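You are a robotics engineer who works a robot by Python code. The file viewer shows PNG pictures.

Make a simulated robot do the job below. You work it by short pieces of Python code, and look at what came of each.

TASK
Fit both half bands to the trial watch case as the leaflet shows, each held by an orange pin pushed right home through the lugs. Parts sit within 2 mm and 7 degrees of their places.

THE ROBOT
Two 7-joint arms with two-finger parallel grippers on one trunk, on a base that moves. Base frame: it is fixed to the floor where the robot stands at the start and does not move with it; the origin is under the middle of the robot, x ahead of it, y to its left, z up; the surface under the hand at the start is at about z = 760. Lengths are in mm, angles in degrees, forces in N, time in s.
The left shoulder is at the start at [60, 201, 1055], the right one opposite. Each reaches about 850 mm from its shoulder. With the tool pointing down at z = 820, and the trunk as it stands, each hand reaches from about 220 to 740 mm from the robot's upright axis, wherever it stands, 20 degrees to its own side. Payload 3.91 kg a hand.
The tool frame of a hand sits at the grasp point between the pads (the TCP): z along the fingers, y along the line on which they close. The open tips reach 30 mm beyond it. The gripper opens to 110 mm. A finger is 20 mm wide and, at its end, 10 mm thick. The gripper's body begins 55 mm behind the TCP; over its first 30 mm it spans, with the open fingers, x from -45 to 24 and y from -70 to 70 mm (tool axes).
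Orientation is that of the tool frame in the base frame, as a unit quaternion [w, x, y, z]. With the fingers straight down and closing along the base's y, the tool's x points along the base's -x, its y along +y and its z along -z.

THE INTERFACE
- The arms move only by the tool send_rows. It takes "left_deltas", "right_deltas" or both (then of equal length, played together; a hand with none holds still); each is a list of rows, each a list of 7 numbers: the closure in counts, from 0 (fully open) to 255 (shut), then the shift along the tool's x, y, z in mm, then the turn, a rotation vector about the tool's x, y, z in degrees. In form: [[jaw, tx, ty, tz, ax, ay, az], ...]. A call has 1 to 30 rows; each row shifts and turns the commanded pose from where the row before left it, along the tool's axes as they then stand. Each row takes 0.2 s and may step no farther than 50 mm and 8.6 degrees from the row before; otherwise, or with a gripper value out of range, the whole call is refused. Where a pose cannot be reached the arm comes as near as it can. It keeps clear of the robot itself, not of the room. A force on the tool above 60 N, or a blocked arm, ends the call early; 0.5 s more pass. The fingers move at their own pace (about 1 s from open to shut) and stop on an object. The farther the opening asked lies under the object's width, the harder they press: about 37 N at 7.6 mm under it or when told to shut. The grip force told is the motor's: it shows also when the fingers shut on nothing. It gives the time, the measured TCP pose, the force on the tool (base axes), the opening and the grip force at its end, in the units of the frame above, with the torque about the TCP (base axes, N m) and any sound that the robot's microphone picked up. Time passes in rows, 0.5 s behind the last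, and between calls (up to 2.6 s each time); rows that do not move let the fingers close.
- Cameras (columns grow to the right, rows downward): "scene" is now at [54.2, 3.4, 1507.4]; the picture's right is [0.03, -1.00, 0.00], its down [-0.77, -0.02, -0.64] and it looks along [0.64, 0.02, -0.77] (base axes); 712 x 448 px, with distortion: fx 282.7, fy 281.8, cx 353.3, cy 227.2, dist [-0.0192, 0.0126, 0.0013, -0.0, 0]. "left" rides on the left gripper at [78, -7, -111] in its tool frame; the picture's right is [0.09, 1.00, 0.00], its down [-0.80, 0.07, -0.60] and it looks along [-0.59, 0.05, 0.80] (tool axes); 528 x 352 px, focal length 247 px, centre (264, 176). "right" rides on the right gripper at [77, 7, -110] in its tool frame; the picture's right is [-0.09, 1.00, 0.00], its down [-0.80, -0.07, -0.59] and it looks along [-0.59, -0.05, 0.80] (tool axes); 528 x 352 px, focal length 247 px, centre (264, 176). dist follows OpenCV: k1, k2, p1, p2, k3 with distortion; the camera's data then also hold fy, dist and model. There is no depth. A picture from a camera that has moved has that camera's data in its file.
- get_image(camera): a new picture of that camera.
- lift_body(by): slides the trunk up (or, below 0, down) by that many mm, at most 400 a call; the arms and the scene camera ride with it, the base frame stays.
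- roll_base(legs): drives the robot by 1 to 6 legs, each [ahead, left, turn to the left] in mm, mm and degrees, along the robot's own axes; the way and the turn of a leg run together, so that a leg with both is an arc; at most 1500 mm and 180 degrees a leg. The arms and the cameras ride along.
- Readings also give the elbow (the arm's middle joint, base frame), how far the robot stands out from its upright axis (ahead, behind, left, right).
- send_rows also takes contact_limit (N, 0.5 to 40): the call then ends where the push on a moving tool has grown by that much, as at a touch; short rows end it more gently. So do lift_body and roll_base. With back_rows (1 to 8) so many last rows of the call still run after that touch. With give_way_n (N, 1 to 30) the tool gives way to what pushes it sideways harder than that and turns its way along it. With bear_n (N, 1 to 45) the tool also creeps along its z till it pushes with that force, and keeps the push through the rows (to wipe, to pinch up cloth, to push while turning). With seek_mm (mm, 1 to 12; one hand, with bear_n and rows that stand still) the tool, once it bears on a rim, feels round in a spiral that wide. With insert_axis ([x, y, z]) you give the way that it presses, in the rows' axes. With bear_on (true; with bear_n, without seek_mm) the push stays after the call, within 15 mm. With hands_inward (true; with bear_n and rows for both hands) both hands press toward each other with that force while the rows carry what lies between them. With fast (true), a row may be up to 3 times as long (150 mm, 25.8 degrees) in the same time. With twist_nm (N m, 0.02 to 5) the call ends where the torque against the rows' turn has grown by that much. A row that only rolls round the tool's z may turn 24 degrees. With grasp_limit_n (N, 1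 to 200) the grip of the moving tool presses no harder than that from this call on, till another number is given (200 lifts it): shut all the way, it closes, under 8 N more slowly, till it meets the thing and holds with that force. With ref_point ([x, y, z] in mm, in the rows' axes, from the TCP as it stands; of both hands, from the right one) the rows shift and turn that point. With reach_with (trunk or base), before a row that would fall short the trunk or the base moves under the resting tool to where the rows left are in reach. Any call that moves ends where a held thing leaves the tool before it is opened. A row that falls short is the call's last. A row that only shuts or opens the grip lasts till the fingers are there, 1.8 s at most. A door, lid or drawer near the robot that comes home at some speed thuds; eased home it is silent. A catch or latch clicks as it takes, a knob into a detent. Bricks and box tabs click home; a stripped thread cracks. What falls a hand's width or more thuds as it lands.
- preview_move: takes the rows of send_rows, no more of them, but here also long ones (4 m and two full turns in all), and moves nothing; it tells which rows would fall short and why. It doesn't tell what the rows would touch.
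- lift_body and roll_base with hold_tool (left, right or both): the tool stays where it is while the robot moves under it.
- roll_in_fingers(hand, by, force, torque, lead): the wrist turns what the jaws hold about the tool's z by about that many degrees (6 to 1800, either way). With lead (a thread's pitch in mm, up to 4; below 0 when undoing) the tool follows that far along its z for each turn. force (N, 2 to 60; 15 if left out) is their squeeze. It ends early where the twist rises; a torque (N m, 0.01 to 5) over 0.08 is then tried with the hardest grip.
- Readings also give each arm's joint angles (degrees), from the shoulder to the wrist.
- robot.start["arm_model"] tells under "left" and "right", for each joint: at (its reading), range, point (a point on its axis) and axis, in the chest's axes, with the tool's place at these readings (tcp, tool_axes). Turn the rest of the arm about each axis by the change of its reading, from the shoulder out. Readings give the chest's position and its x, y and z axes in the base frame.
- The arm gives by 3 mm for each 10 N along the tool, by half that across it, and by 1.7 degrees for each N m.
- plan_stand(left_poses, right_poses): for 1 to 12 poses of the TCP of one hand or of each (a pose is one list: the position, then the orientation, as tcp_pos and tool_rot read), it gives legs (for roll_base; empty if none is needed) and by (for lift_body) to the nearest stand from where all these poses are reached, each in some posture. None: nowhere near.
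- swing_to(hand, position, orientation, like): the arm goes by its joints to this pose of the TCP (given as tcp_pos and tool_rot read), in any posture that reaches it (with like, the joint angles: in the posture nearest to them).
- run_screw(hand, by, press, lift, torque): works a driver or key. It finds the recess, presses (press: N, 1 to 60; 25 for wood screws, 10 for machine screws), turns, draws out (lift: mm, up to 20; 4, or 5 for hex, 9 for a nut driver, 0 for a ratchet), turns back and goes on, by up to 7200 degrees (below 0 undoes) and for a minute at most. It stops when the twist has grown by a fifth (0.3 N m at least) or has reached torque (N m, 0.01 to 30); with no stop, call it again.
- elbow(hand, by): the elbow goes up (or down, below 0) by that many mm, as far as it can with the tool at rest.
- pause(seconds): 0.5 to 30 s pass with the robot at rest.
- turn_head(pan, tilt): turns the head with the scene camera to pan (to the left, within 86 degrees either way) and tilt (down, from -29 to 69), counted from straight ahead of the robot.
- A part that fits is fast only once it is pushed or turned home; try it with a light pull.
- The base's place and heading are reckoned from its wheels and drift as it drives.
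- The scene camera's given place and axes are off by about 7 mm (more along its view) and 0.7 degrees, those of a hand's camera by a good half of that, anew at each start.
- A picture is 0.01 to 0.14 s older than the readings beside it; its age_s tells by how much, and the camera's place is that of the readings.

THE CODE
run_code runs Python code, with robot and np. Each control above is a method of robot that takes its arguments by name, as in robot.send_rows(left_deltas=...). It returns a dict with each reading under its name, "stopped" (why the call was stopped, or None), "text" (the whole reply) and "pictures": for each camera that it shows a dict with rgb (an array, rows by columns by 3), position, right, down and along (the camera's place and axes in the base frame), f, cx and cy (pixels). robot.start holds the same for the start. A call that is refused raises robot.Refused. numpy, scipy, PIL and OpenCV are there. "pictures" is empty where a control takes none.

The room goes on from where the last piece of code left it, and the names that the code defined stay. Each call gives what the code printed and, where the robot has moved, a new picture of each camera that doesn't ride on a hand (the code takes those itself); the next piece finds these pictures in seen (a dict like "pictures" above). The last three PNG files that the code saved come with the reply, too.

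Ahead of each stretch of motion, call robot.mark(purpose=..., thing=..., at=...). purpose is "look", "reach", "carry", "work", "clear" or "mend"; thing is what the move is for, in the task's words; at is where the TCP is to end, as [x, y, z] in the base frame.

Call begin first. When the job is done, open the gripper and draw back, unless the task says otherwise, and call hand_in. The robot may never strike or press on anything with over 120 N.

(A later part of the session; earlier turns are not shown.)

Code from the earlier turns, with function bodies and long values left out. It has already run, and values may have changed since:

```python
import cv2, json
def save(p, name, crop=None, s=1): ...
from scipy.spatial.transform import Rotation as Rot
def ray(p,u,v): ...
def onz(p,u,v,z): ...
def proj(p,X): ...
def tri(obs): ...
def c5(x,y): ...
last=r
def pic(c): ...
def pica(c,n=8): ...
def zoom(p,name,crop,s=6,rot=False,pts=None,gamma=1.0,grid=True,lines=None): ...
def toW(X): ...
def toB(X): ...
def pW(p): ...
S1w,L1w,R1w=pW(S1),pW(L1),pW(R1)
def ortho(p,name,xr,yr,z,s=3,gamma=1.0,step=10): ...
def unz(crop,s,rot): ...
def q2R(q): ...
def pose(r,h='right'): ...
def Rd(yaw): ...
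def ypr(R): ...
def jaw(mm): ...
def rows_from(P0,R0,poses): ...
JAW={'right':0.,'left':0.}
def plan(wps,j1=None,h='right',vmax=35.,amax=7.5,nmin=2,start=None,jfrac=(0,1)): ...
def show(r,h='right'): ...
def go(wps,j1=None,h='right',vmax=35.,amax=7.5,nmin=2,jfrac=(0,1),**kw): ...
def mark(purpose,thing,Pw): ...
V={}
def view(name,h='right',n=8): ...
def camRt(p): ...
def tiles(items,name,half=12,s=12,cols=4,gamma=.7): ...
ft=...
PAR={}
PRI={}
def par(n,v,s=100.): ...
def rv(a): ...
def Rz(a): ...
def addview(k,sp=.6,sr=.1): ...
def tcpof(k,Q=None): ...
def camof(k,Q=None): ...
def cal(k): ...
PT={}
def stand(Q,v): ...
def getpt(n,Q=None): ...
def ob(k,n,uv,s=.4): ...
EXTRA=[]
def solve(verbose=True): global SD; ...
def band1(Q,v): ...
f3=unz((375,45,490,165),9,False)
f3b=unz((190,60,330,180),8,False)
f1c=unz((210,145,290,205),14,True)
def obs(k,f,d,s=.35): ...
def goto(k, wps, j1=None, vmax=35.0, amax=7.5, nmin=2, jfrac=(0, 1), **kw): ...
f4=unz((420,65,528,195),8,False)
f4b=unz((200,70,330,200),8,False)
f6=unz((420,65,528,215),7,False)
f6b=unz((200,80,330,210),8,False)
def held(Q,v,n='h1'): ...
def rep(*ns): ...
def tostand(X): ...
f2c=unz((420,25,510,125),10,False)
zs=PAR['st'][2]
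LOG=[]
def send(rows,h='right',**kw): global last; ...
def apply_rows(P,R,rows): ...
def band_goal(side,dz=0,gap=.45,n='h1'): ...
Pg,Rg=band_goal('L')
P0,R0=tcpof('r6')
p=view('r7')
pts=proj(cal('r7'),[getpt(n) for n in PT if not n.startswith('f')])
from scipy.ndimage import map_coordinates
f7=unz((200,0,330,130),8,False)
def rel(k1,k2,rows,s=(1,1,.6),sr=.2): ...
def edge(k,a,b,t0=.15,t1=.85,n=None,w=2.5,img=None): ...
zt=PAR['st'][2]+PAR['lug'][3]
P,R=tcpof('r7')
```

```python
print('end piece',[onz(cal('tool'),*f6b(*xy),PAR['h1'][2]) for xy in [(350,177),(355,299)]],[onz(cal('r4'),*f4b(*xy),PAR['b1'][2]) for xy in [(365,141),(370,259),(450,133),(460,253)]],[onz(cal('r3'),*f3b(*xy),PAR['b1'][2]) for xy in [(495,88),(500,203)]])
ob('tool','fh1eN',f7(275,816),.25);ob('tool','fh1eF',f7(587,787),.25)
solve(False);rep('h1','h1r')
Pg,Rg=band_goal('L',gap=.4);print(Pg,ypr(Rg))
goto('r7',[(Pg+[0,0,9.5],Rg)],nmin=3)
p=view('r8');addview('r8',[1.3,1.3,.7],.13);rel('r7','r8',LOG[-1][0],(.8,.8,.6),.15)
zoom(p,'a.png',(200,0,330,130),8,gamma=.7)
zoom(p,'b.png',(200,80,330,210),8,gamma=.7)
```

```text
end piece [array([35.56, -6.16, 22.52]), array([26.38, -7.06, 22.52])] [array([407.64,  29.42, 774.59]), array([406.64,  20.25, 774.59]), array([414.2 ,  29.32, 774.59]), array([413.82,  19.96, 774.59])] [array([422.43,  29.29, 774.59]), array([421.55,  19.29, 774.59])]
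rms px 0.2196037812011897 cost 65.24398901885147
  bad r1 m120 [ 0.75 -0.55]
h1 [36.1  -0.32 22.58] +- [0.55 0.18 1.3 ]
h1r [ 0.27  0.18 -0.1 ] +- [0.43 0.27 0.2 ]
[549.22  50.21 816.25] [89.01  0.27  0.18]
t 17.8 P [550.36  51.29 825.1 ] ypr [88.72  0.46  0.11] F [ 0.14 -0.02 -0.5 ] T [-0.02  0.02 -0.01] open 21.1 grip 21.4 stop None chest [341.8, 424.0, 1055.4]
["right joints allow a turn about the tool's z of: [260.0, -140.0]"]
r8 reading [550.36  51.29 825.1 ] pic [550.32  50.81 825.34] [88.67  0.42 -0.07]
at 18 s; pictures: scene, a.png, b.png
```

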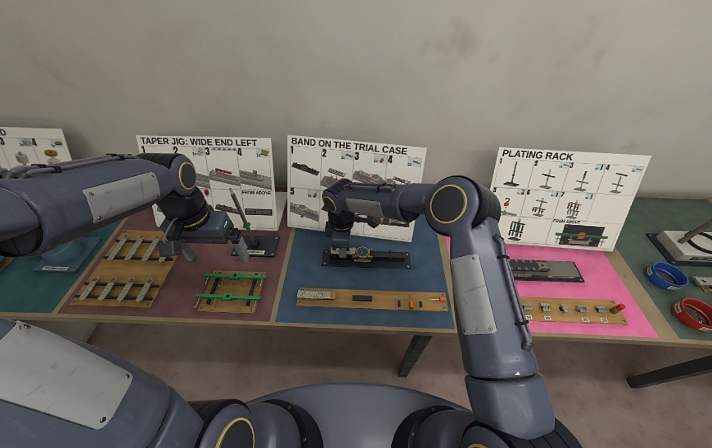

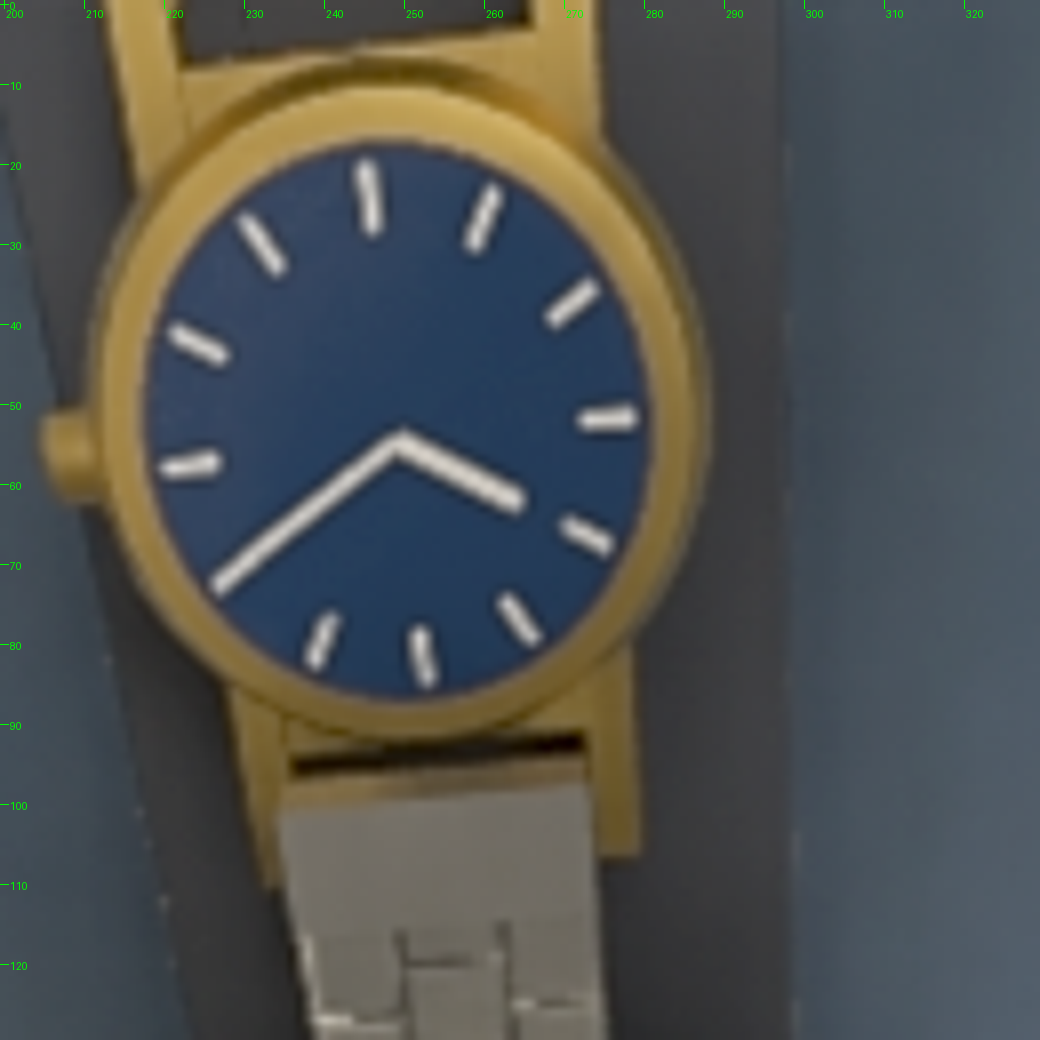

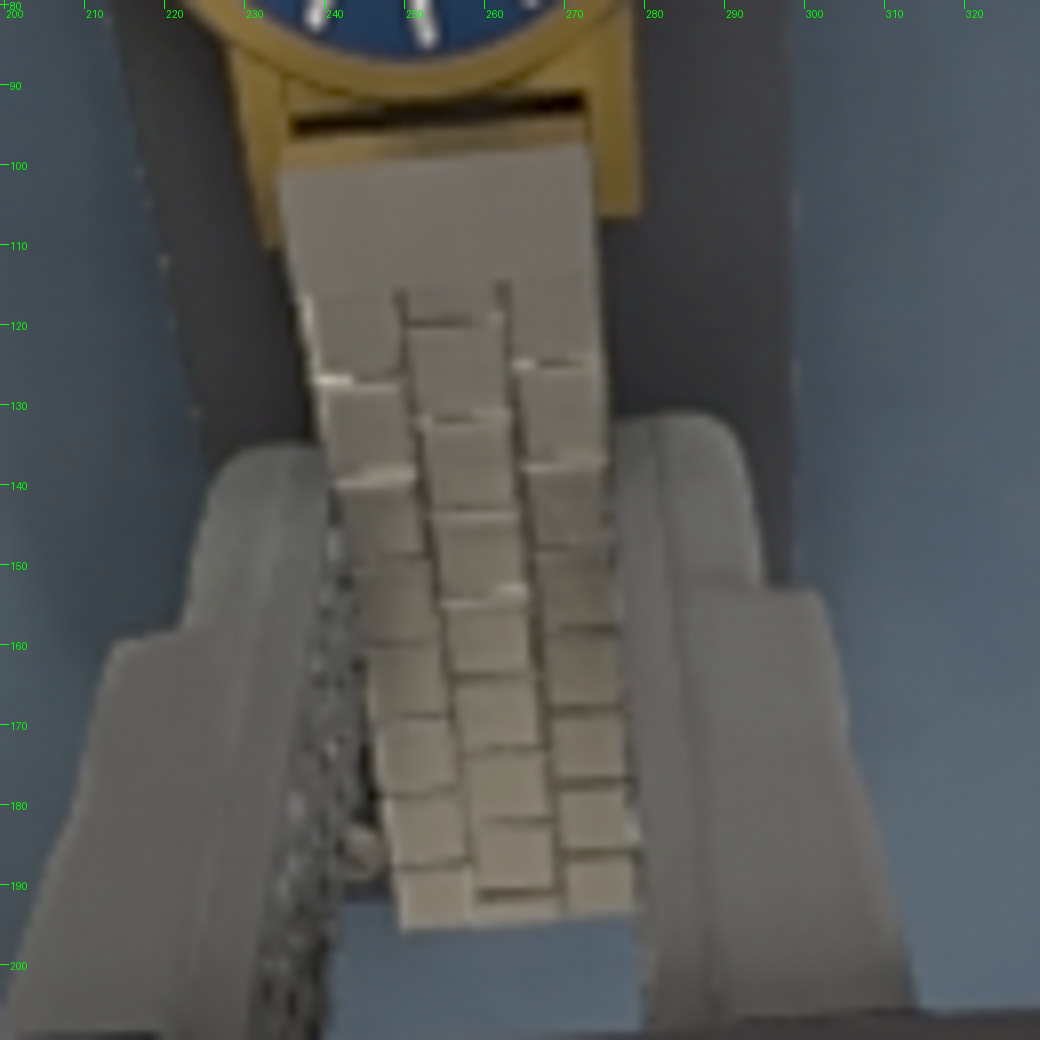

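```python
def marks(k,guess=None,s=.15,which=(0,60,90,120,150,180,210,240,270,300,330),add=True):
    # centroids of the dial's marks
    I=V[k]['rgb'].astype(float);p=cal(k);W=I.min(2) if False else np.minimum(I[...,0],I[...,2])
    U=proj(p,[getpt('m%d'%a) for a in which])
    Ws=cv2.GaussianBlur(W,(0,0),1.)-cv2.GaussianBlur(W,(0,0),3.)
    best=max(((map_coordinates(Ws,[U[:,1]+dy,U[:,0]+dx],order=1).sum(),dx,dy) for dx in np.arange(-7,7.1,.5) for dy in np.arange(-7,7.1,.5)))
    sh=np.array(best[1:]);out={}
    for a,u in zip(which,U+sh):
        if not(5<u[0]<522 and 5<u[1]<346): continue
        e=np.array([np.cos(np.radians(a)),np.sin(np.radians(a)),0]);t=np.array([-e[1],e[0],0]);X=getpt('m%d'%a);Rs=Rz(PAR['st'][3])
        J=np.stack([proj(p,X+Rs@e)[0]-proj(p,X)[0],proj(p,X+Rs@t)[0]-proj(p,X)[0]],1)
        rr,tt=np.meshgrid(np.arange(-2.9,2.91,.1),np.arange(-1.8,1.81,.1));D=np.stack([rr.ravel(),tt.ravel()],1)@J.T
        for _ in range(4):
            q=u+D;w=map_coordinates(W,[q[:,1],q[:,0]],order=1);lo=np.percentile(w,25);w=np.clip(w-lo-.35*(w.max()-lo),0,None);u=(q*w[:,None]).sum(0)/w.sum()
        out[a]=u
        if add: ob(k,'m%d'%a,u,s)
    print('shift',sh);return out
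m=marks('r8');print({a:((u+.5-[200,0])*8).round() for a,u in m.items()})
obs('r8',f7,dict(lugLNo=(641,856),lugLFo=(264,891),wRF=(179,69),wRN=(535,28),wLF=(288,757),wLN=(587,732)),.4)
solve(False);rep('mt','mr','st','hy','lug','wall','b1d','bth','h1','h1r','dial')
zt=PAR['st'][2]+PAR['lug'][3]
for a,b,t0,t1 in [('woRF','lugRFo',.1,.85),('woRN','lugRNo',.1,.85),('woLN','lugLNo',.1,.9),('woLF','lugLFo',.1,.9),('wRF','wRN',.1,.9),('lugLNi','lugLNo',.4,.8)]:
    uv,d,g=edge('r8',a,b,t0,t1,w=1.8);print(a,b,round(d,2),round(g),tostand(onz(cal('r8'),*uv,zt)))
P,R=tcpof('r8');print(P,ypr(R),tostand(P+R@PAR['h1']),tostand(P+R@held(PAR,[-73,0,0])))
```

```text
shift [-0.5 -0.5]
{0: array([192., 465.]), 60: array([321., 643.]), 90: array([422., 654.]), 120: array([519., 619.]), 150: array([588., 536.]), 180: array([609., 419.]), 210: array([573., 303.]), 240: array([484., 218.]), 270: array([370., 197.]), 300: array([263., 245.]), 330: array([199., 345.])}
rms px 0.21665514955014578 cost 79.97040305671544
  bad r1 m120 [ 0.75 -0.55]
mt [ 6.87  2.96 -5.99] +- [0.64 0.43 1.11]
mr [0.11 0.09 0.14] +- [0.12 0.11 0.16]
st [548.54  -7.73 790.2   -0.9 ] +- [0.65 0.56 1.34 0.18]
hy [26.48] +- [0.15]
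lug [11.   14.73 31.33  4.35] +- [0.07 0.09 0.15 0.15]
wall [21.42] +- [0.12]
b1d [22.46 73.42 -1.47 21.56] +- [0.15 0.36 0.51 0.2 ]
bth [6.42] +- [0.33]
h1 [36.07 -0.32 22.61] +- [0.51 0.18 1.29]
h1r [ 0.27  0.18 -0.1 ] +- [0.43 0.27 0.2 ]
dial [13.92  8.56] +- [0.06 0.14]
woRF lugRFo -0.09 85 [ 14.78 -22.01   4.35]
woRN lugRNo -0.25 86 [-14.61 -20.51   4.35]
woLN lugLNo 0.15 31 [-14.65  24.48   4.35]
woLF lugLFo 0.03 38 [14.75 24.49  4.35]
wRF wRN 0.15 73 [ -0.05 -21.35   4.35]
lugLNi lugLNo -0.14 34 [-13.24  31.24   4.35]
[549.98  51.03 825.62] [88.76  0.4   0.05] [ 0.47 22.72 12.79] [ 0.77 95.72 12.61]
at 18 s; pictures: none, as the robot has not moved
```

```python
def state(k,n='h1',L=73):
    P,R=tcpof(k);print(k,P,ypr(R),'end',tostand(P+R@PAR[n]),'tail',tostand(P+R@held(PAR,[-L,0,0],n)))
def look(k,prev,s=(.8,.8,.6),sr=.15,dial=True):
    p=view(k);addview(k,[1.3,1.3,.7],.13)
    if prev and not last['stopped']: rel(prev,k,LOG[-1][0],s,sr)
    if dial: marks(k);solve(False)
    return p
Pg,Rg=band_goal('L',gap=.6);print(Pg,ypr(Rg))
goto('r8',[(Pg+[0.05,0,8.2],Rg)],nmin=2,contact_limit=2.5)
p=look('r9','r8');state('r9')
zoom(p,'a.png',(215,70,295,130),14,gamma=.7)
```

```text
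[549.3   50.35 816.17] [89.    0.27  0.19]
t 18.5 P [547.41  50.26 824.  ] ypr [89.33  0.4   0.47] F [ 0.12 -0.16 -0.3 ] T [ 0.01 -0.02  0.  ] open 21.1 grip 21.7 stop None chest [341.8, 423.9, 1055.4]
["right joints allow a turn about the tool's z of: [260.0, -140.0]"]
r9 reading [547.41  50.26 824.  ] pic [549.4   50.65 824.28] [89.3   0.45  0.32]
shift [0. 0.]
rms px 0.21344388420713148 cost 89.14369805850755
  bad r1 m120 [ 0.75 -0.56]
r9 [548.81  50.65 823.87] [89.22  0.4   0.33] end [-0.36 22.43 10.77] tail [-0.62 95.43 10.95]
at 19 s; pictures: scene, a.png
```

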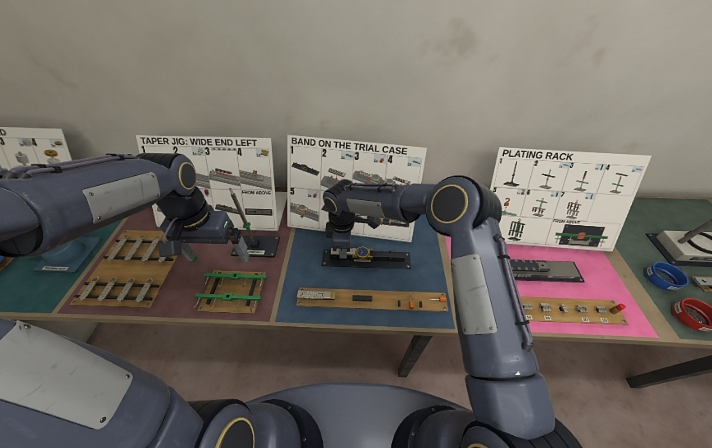

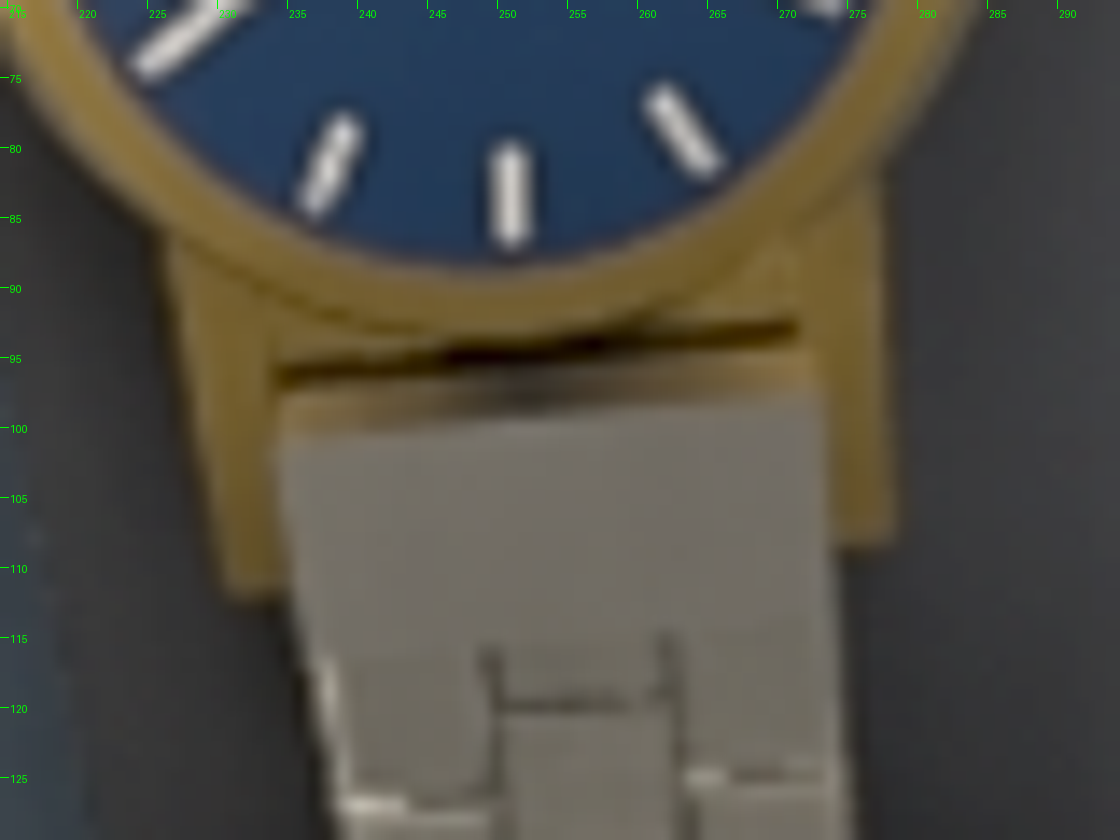

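```python
def wrows(k,ds,j=None):
    R=tcpof(k)[1];j=JAW['right'] if j is None else j
    return [[float(j)]+[float(x) for x in R.T@(Rz(PAR['st'][3])@np.array(d,float))]+[0.,0.,0.] for d in ds]
send(wrows('r9',[[.42,-.3,0],[0,0,-.2]]+[[0,0,-.6]]*3+[[0,0,-1]]*4+[[0,0,-.6]]*3),contact_limit=2.5)
p=look('r10','r9');state('r10')
zoom(p,'a.png',(215,70,295,130),14,gamma=.7)
zoom(p,'b.png',(200,80,330,210),8,gamma=.7)
```

```text
t 20.6 P [548.92  51.23 821.4 ] ypr [89.33  0.4   0.47] F [ 0.04  0.28 -0.9 ] T [ 0.    0.   -0.02] open 21.1 grip 21.5 stop stopped in row 8 (right hand): the force on the tool changed by as much as was asked; the commanded pose now lies on the row's line, as far along as the tool got chest [341.9, 424.0, 1055.4]
["right joints allow a turn about the tool's z of: [260.0, -140.0]", "stopped in row 8 (right hand): the force on the tool changed by as much as was asked; the commanded pose now lies on the row's line, as far along as the tool got"]
r10 reading [548.92  51.23 821.4 ] pic [547.86  52.06 822.54] [89.22  0.57  0.31]
shift [0.5 2. ]
rms px 0.20939922408960968 cost 94.55905191623988
  bad r1 m120 [ 0.75 -0.56]
r10 [548.44  51.   822.38] [89.25  0.53  0.37] end [-0.73 22.6   9.28] tail [-1.02 95.6   9.51]
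at 21 s; pictures: scene, a.png, b.png
```

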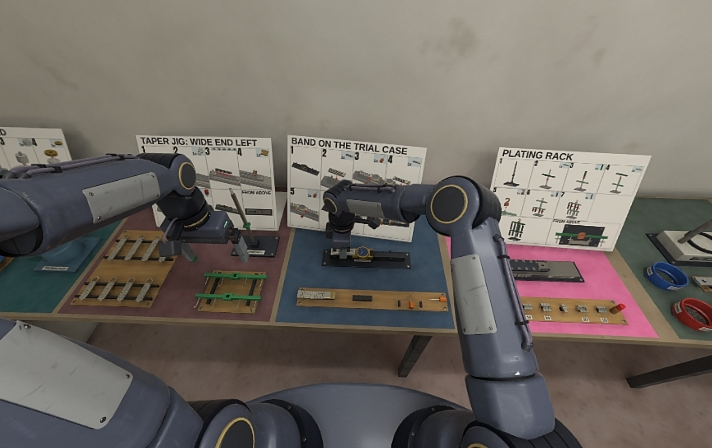

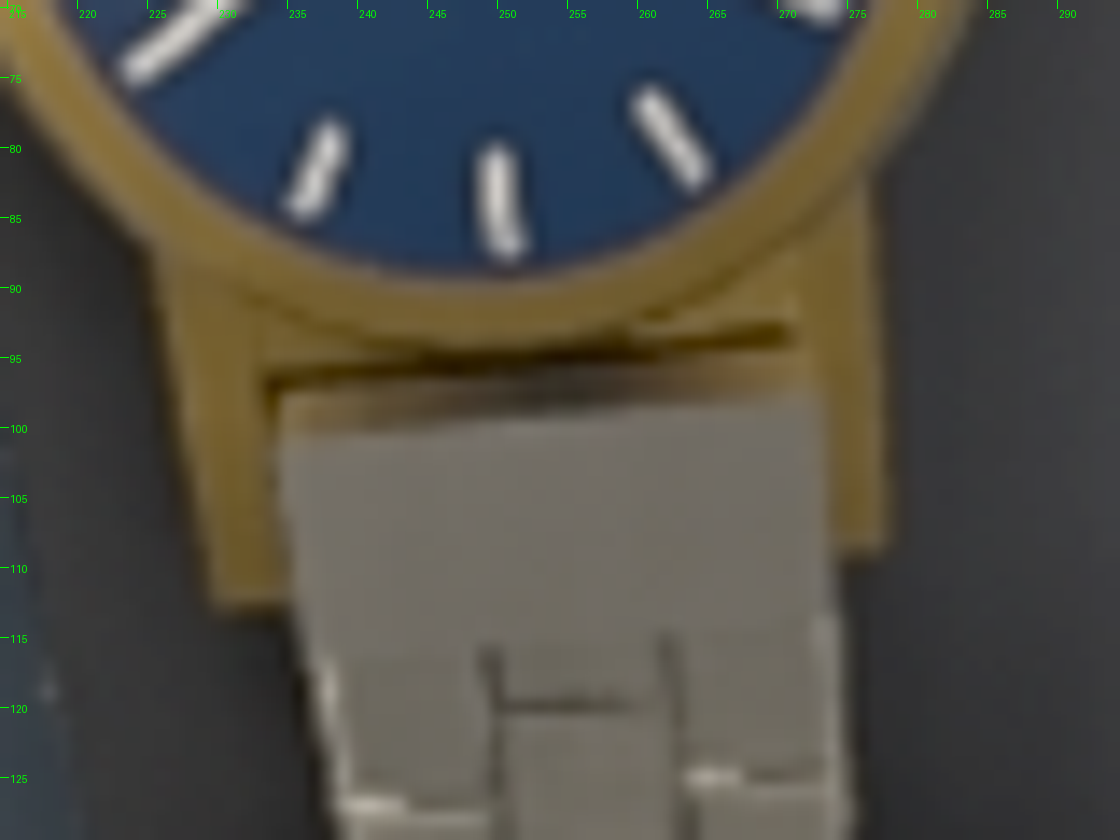

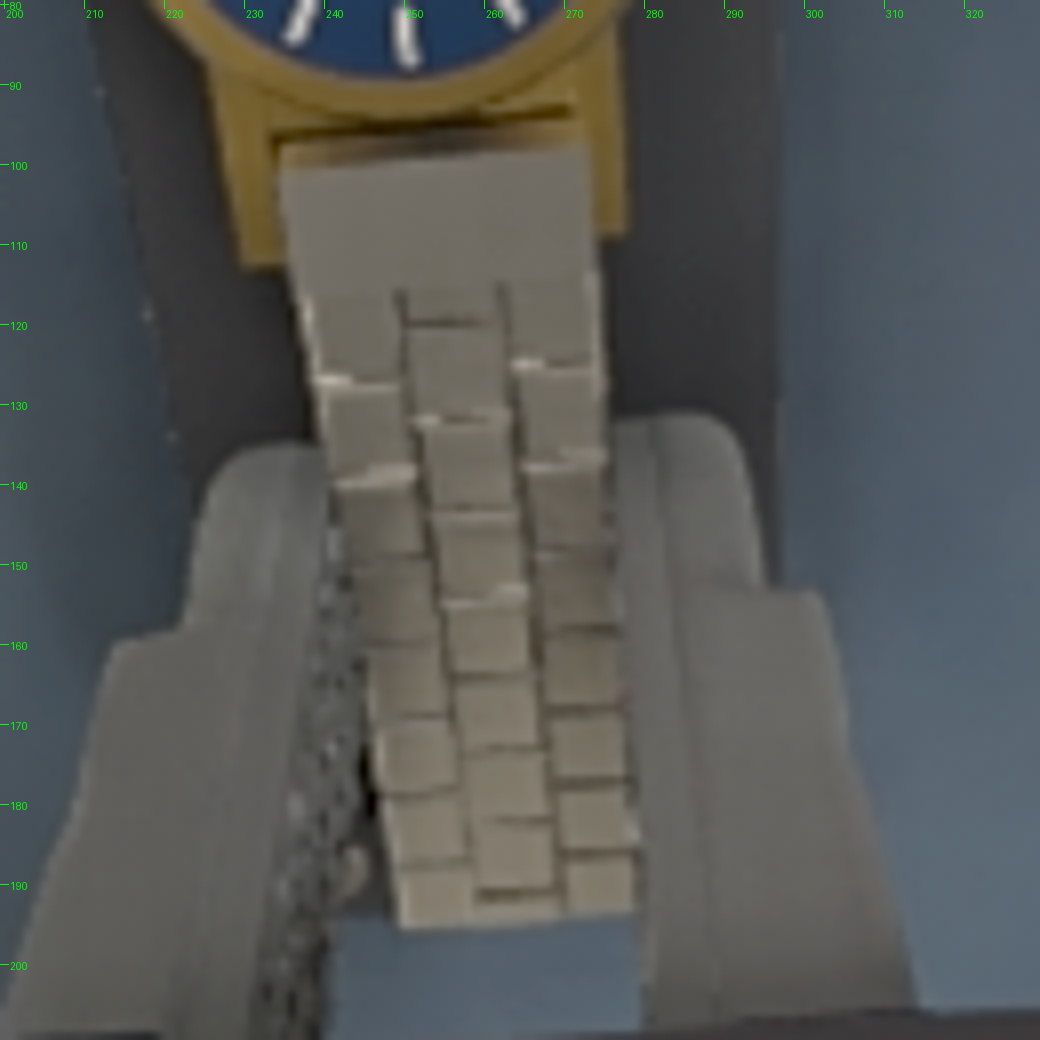

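```python
send(wrows('r10',[[.25,0,-.5],[.25,0,-.5],[.2,0,-.4],[.2,0,-.3],[0,0,0],[0,0,0],[0,0,0]]))
p=look('r11','r10');state('r11')
zoom(p,'a.png',(215,70,295,130),14,gamma=.7)
```

```text
t 22.1 P [549.38  50.09 821.3 ] ypr [89.33  0.4   0.47] F [ 0.57 -0.45 -0.5 ] T [ 0.01 -0.02  0.01] open 21.1 grip 21.3 stop None chest [341.9, 424.0, 1055.4]
["right joints allow a turn about the tool's z of: [260.0, -140.0]"]
r11 reading [549.38  50.09 821.3 ] pic [549.46  50.68 821.34] [89.25  0.44  0.22]
shift [-0.5 -0.5]
rms px 0.20592607274252978 cost 99.32714272317881
  bad r1 m120 [ 0.75 -0.56]
r11 [549.39  50.71 821.1 ] [89.25  0.48  0.32] end [ 0.24 22.34  8.  ] tail [-0.03 95.34  8.18]
at 22 s; pictures: scene, a.png
```

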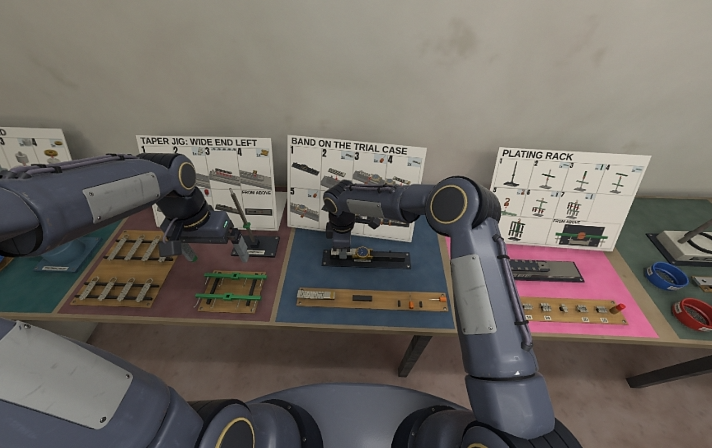

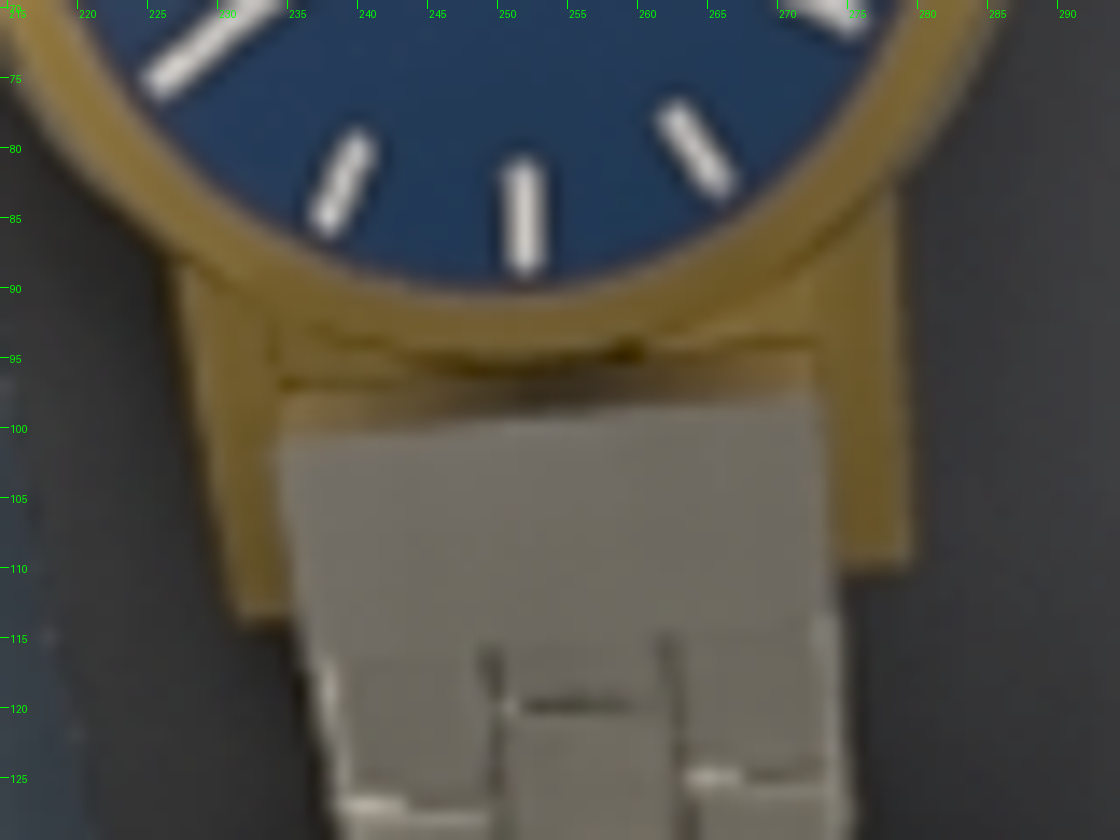

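```python
send(wrows('r11',[[0,0,-.8]]*11),contact_limit=2.5)
p=look('r12','r11');state('r12')
zoom(p,'a.png',(215,70,295,130),14,gamma=.7)
zoom(p,'b.png',(200,80,330,210),8,gamma=.7)
```

```text
t 24.6 P [549.97  51.5  814.4 ] ypr [89.33  0.4   0.47] F [ 0.06 -0.08  0.5 ] T [-0.   -0.01  0.02] open 21.1 grip 21.1 stop stopped in row 10 (right hand): the force on the tool changed by as much as was asked; the commanded pose now lies on the row's line, as far along as the tool got chest [341.9, 424.1, 1055.4]
["right joints allow a turn about the tool's z of: [260.0, -140.0]", "stopped in row 10 (right hand): the force on the tool changed by as much as was asked; the commanded pose now lies on the row's line, as far along as the tool got"]
r12 reading [549.97  51.5  814.4 ] pic [549.06  50.67 815.7 ] [89.16  0.49  0.19]
shift [ 0.5 -1. ]
rms px 0.20243586436548913 cost 103.88587651194827
  bad r1 m120 [ 0.75 -0.56]
r12 [549.53  51.39 815.09] [89.23  0.47  0.3 ] end [ 0.38 23.07  1.97] tail [ 0.13 96.07  2.12]
at 25 s; pictures: scene, a.png, b.png
```

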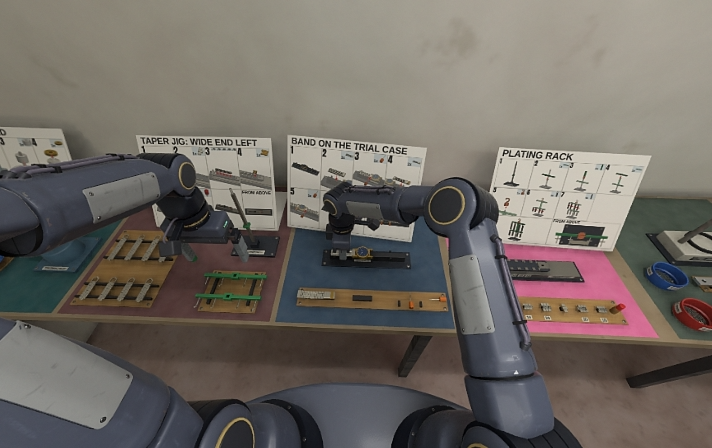

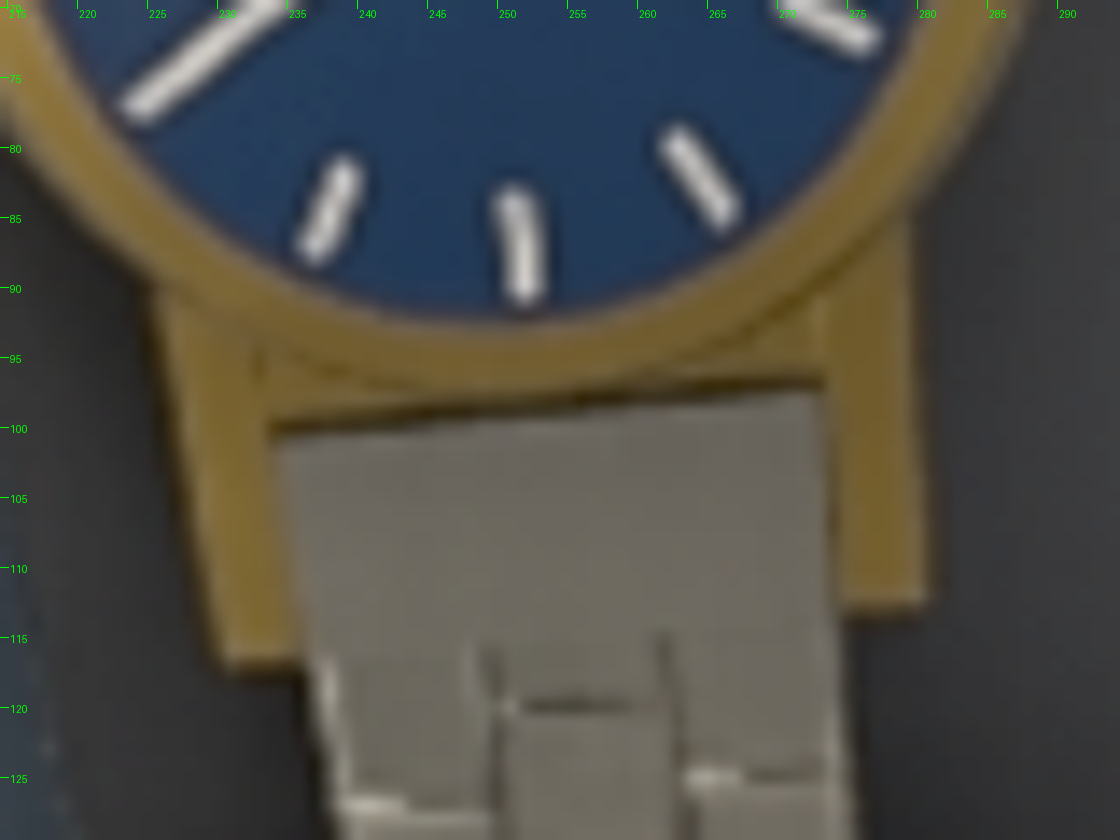

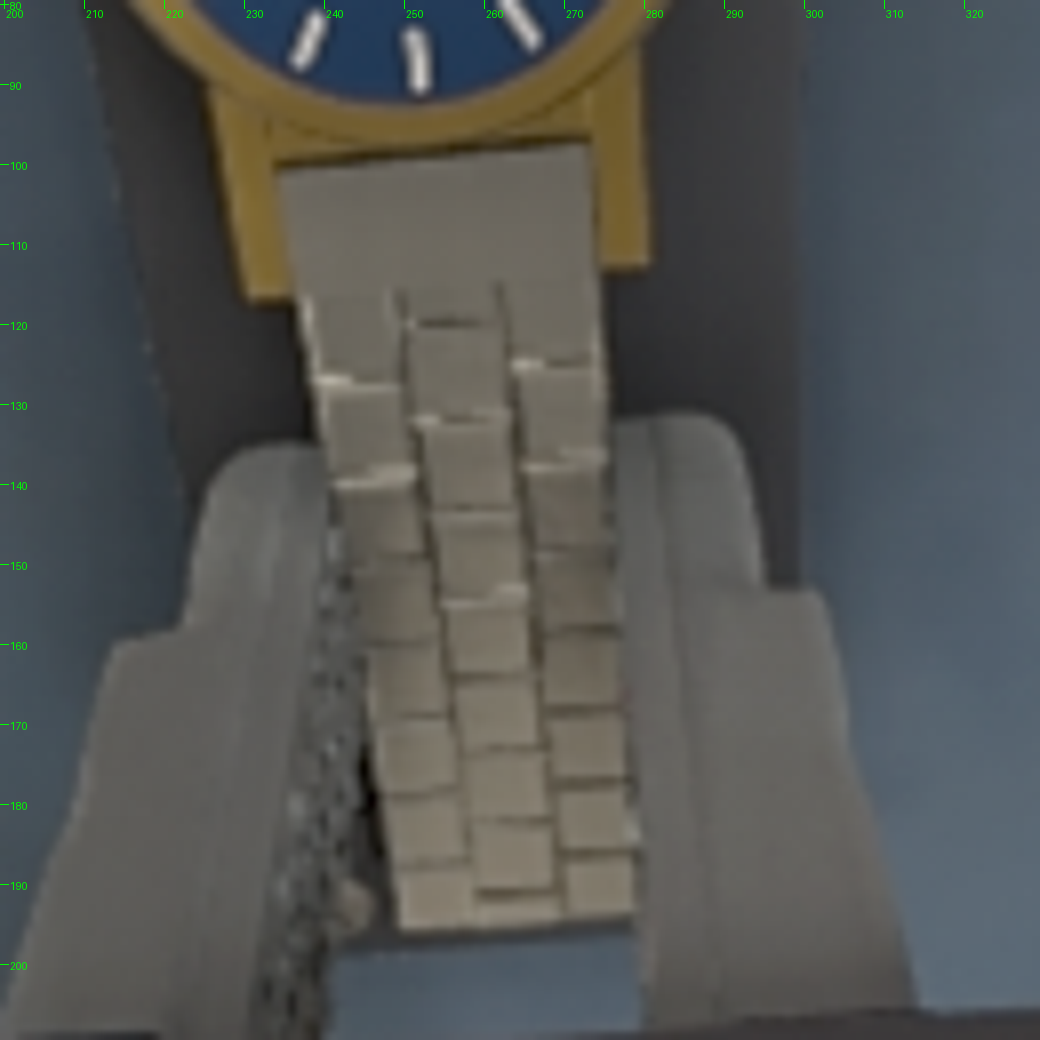

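```python
send(wrows('r12',[[-.1,-.45,-.3],[0,0,0],[0,0,0]]))
p=look('r13','r12');state('r13')
zoom(p,'a.png',(215,70,295,130),14,gamma=.7)
mark('clear','plain half band',tcpof('r13')[0]+[0,0,30])
send([[jaw(32),0,0,0,0,0,0]])
p=view('r14')
zoom(p,'b.png',(215,70,295,130),14,gamma=.7)
zoom(p,'c.png',(200,80,330,210),8,gamma=.7)
print('pin1',tri([(cal('r1'),*unz((140,70,250,130),12,True)(440,452)),(S1w,*unz((270,230,470,335),7,False)(992,524))]), onz(cal('r1'),*unz((140,70,250,130),12,True)(437,455),773), onz(cal('r1'),*unz((140,70,250,130),12,True)(380,170),773))
print('blk',[tri([(cal('r3'),*ft(*a)[1]),(cal('r2'),*ft(*b)[1])]) for a,b in [((812,1012),(1078,1048)),((812,961),(1083,1020)),((641,975),(956,942))]])
```

```text
t 25.2 P [549.91  51.58 814.4 ] ypr [89.33  0.4   0.47] F [ 0.39 -0.71  0.9 ] T [-0.02  0.01 -0.03] open 21.1 grip 21.8 stop None chest [341.9, 424.0, 1055.4]
["right joints allow a turn about the tool's z of: [260.0, -140.0]"]
r13 reading [549.91  51.58 814.4 ] pic [548.94  50.71 815.71] [89.15  0.49  0.2 ]
shift [ 0.5 -1. ]
rms px 0.19921624309879038 cost 108.81274509777194
  bad r1 m120 [ 0.75 -0.56]
r13 [549.46  51.36 815.13] [89.23  0.47  0.3 ] end [ 0.33 23.09  2.  ] tail [ 0.08 96.09  2.15]
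t 26.0 P [549.86  51.3  814.6 ] ypr [89.33  0.4   0.47] F [ 0.26 -0.18  0.5 ] T [-0.02 -0.02 -0.01] open 31.9 grip 0.1 stop None chest [341.8, 424.1, 1055.4]
["right joints allow a turn about the tool's z of: [260.0, -140.0]"]
pin1 (array([ 398.95, -147.22,  757.68]), [1.24, 1.24]) [ 393.75 -141.89  773.  ] [ 430.58 -142.45  773.  ]
blk [(array([ 407.7 , -108.08,  767.53]), [0.24, 0.24]), (array([ 407.65, -108.31,  760.77]), [0.03, 0.03]), (array([ 392.11, -108.33,  761.07]), [0.2, 0.2])]
at 26 s; pictures: scene, a.png, b.png, c.png
```

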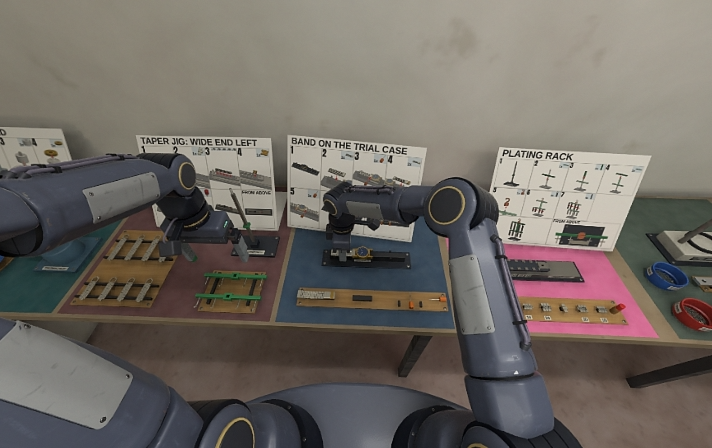

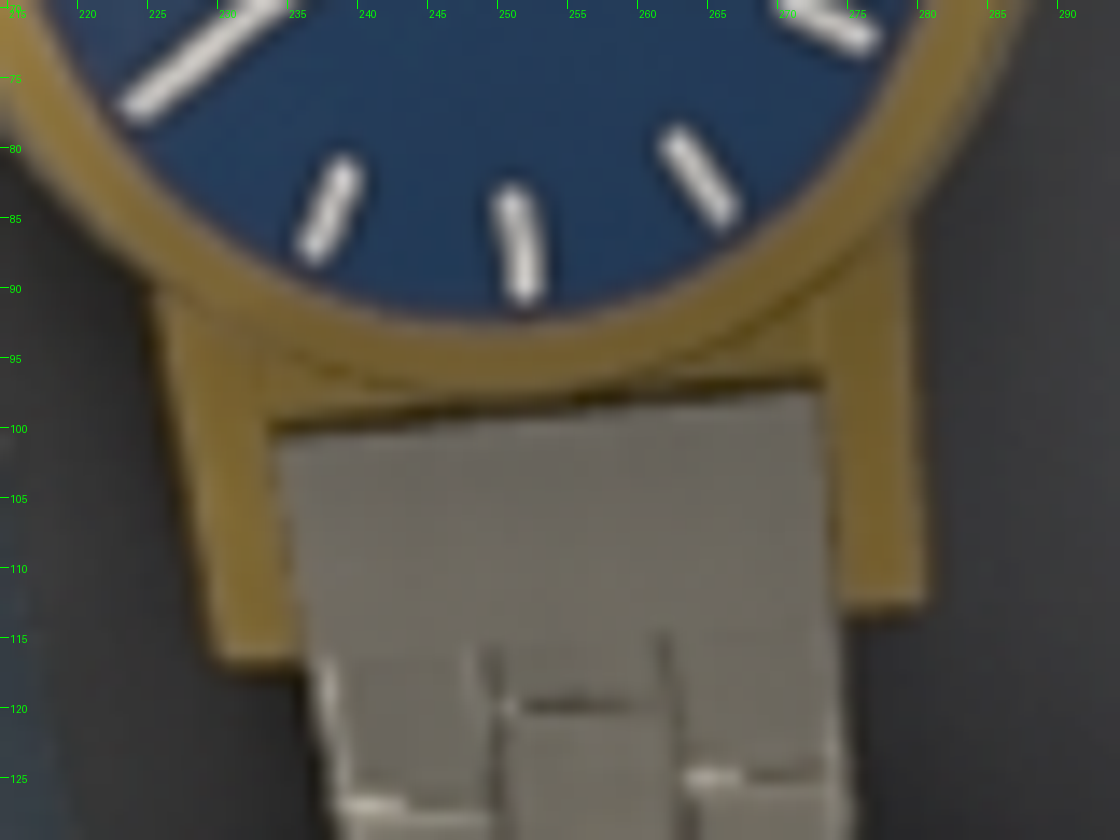

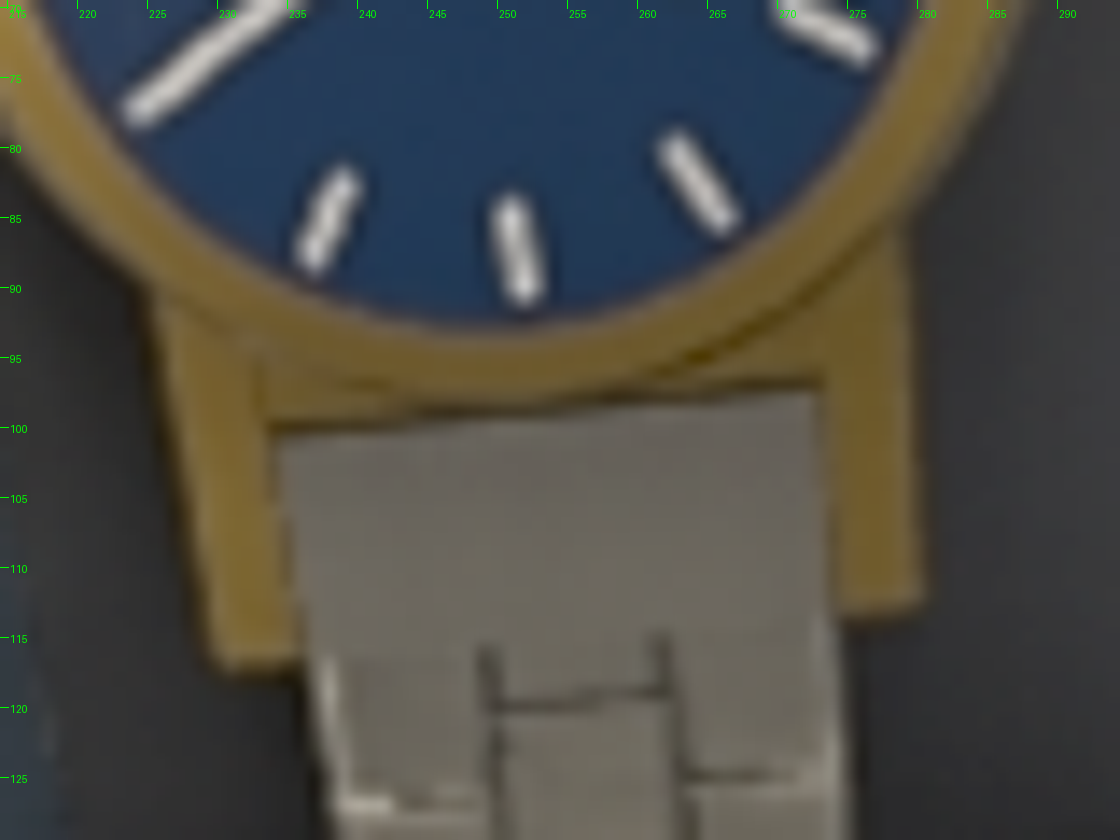

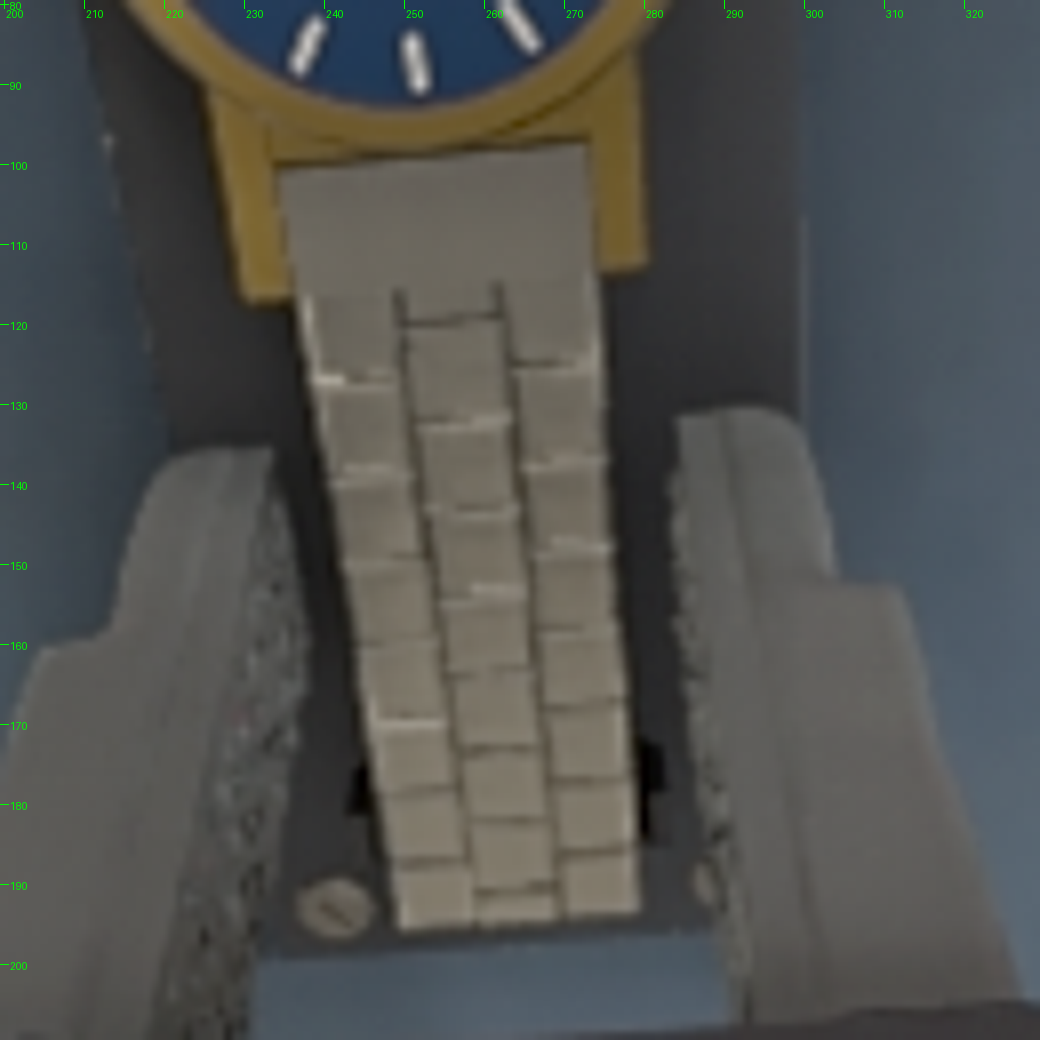

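```python
P0,R0=tcpof('r13')
mark('reach','orange pin',[394,-141,797])
goto('r13',[(P0+[0,0,26],R0),([480,-40,862],Rd(45)),([394,-141,832],Rd(-1))],jaw(24),vmax=22,amax=8,jfrac=(.35,1))
p=look('r15','r13',(1.5,1.5,1),.3,dial=False)
save(p,'a.png',None,2)
zoom(p,'b.png',(200,80,320,190),9,gamma=.8)
zoom(p,'c.png',(110,95,220,185),10,gamma=.8)
```

```text
t 29.2 P [ 394.3  -142.56  833.7 ] ypr [-0.98 -0.25 -0.04] F [-0.23 -0.54  0.1 ] T [0. 0. 0.] open 23.1 grip 0.0 stop None chest [341.8, 424.1, 1055.0]
["right joints allow a turn about the tool's z of: [220.0, -240.0]"]
r15 reading [ 394.3  -142.56  833.7 ] pic [ 394.01 -144.11  833.73] [-1.23 -0.09 -0.04]
at 29 s; pictures: scene, a.png, b.png, c.png
```

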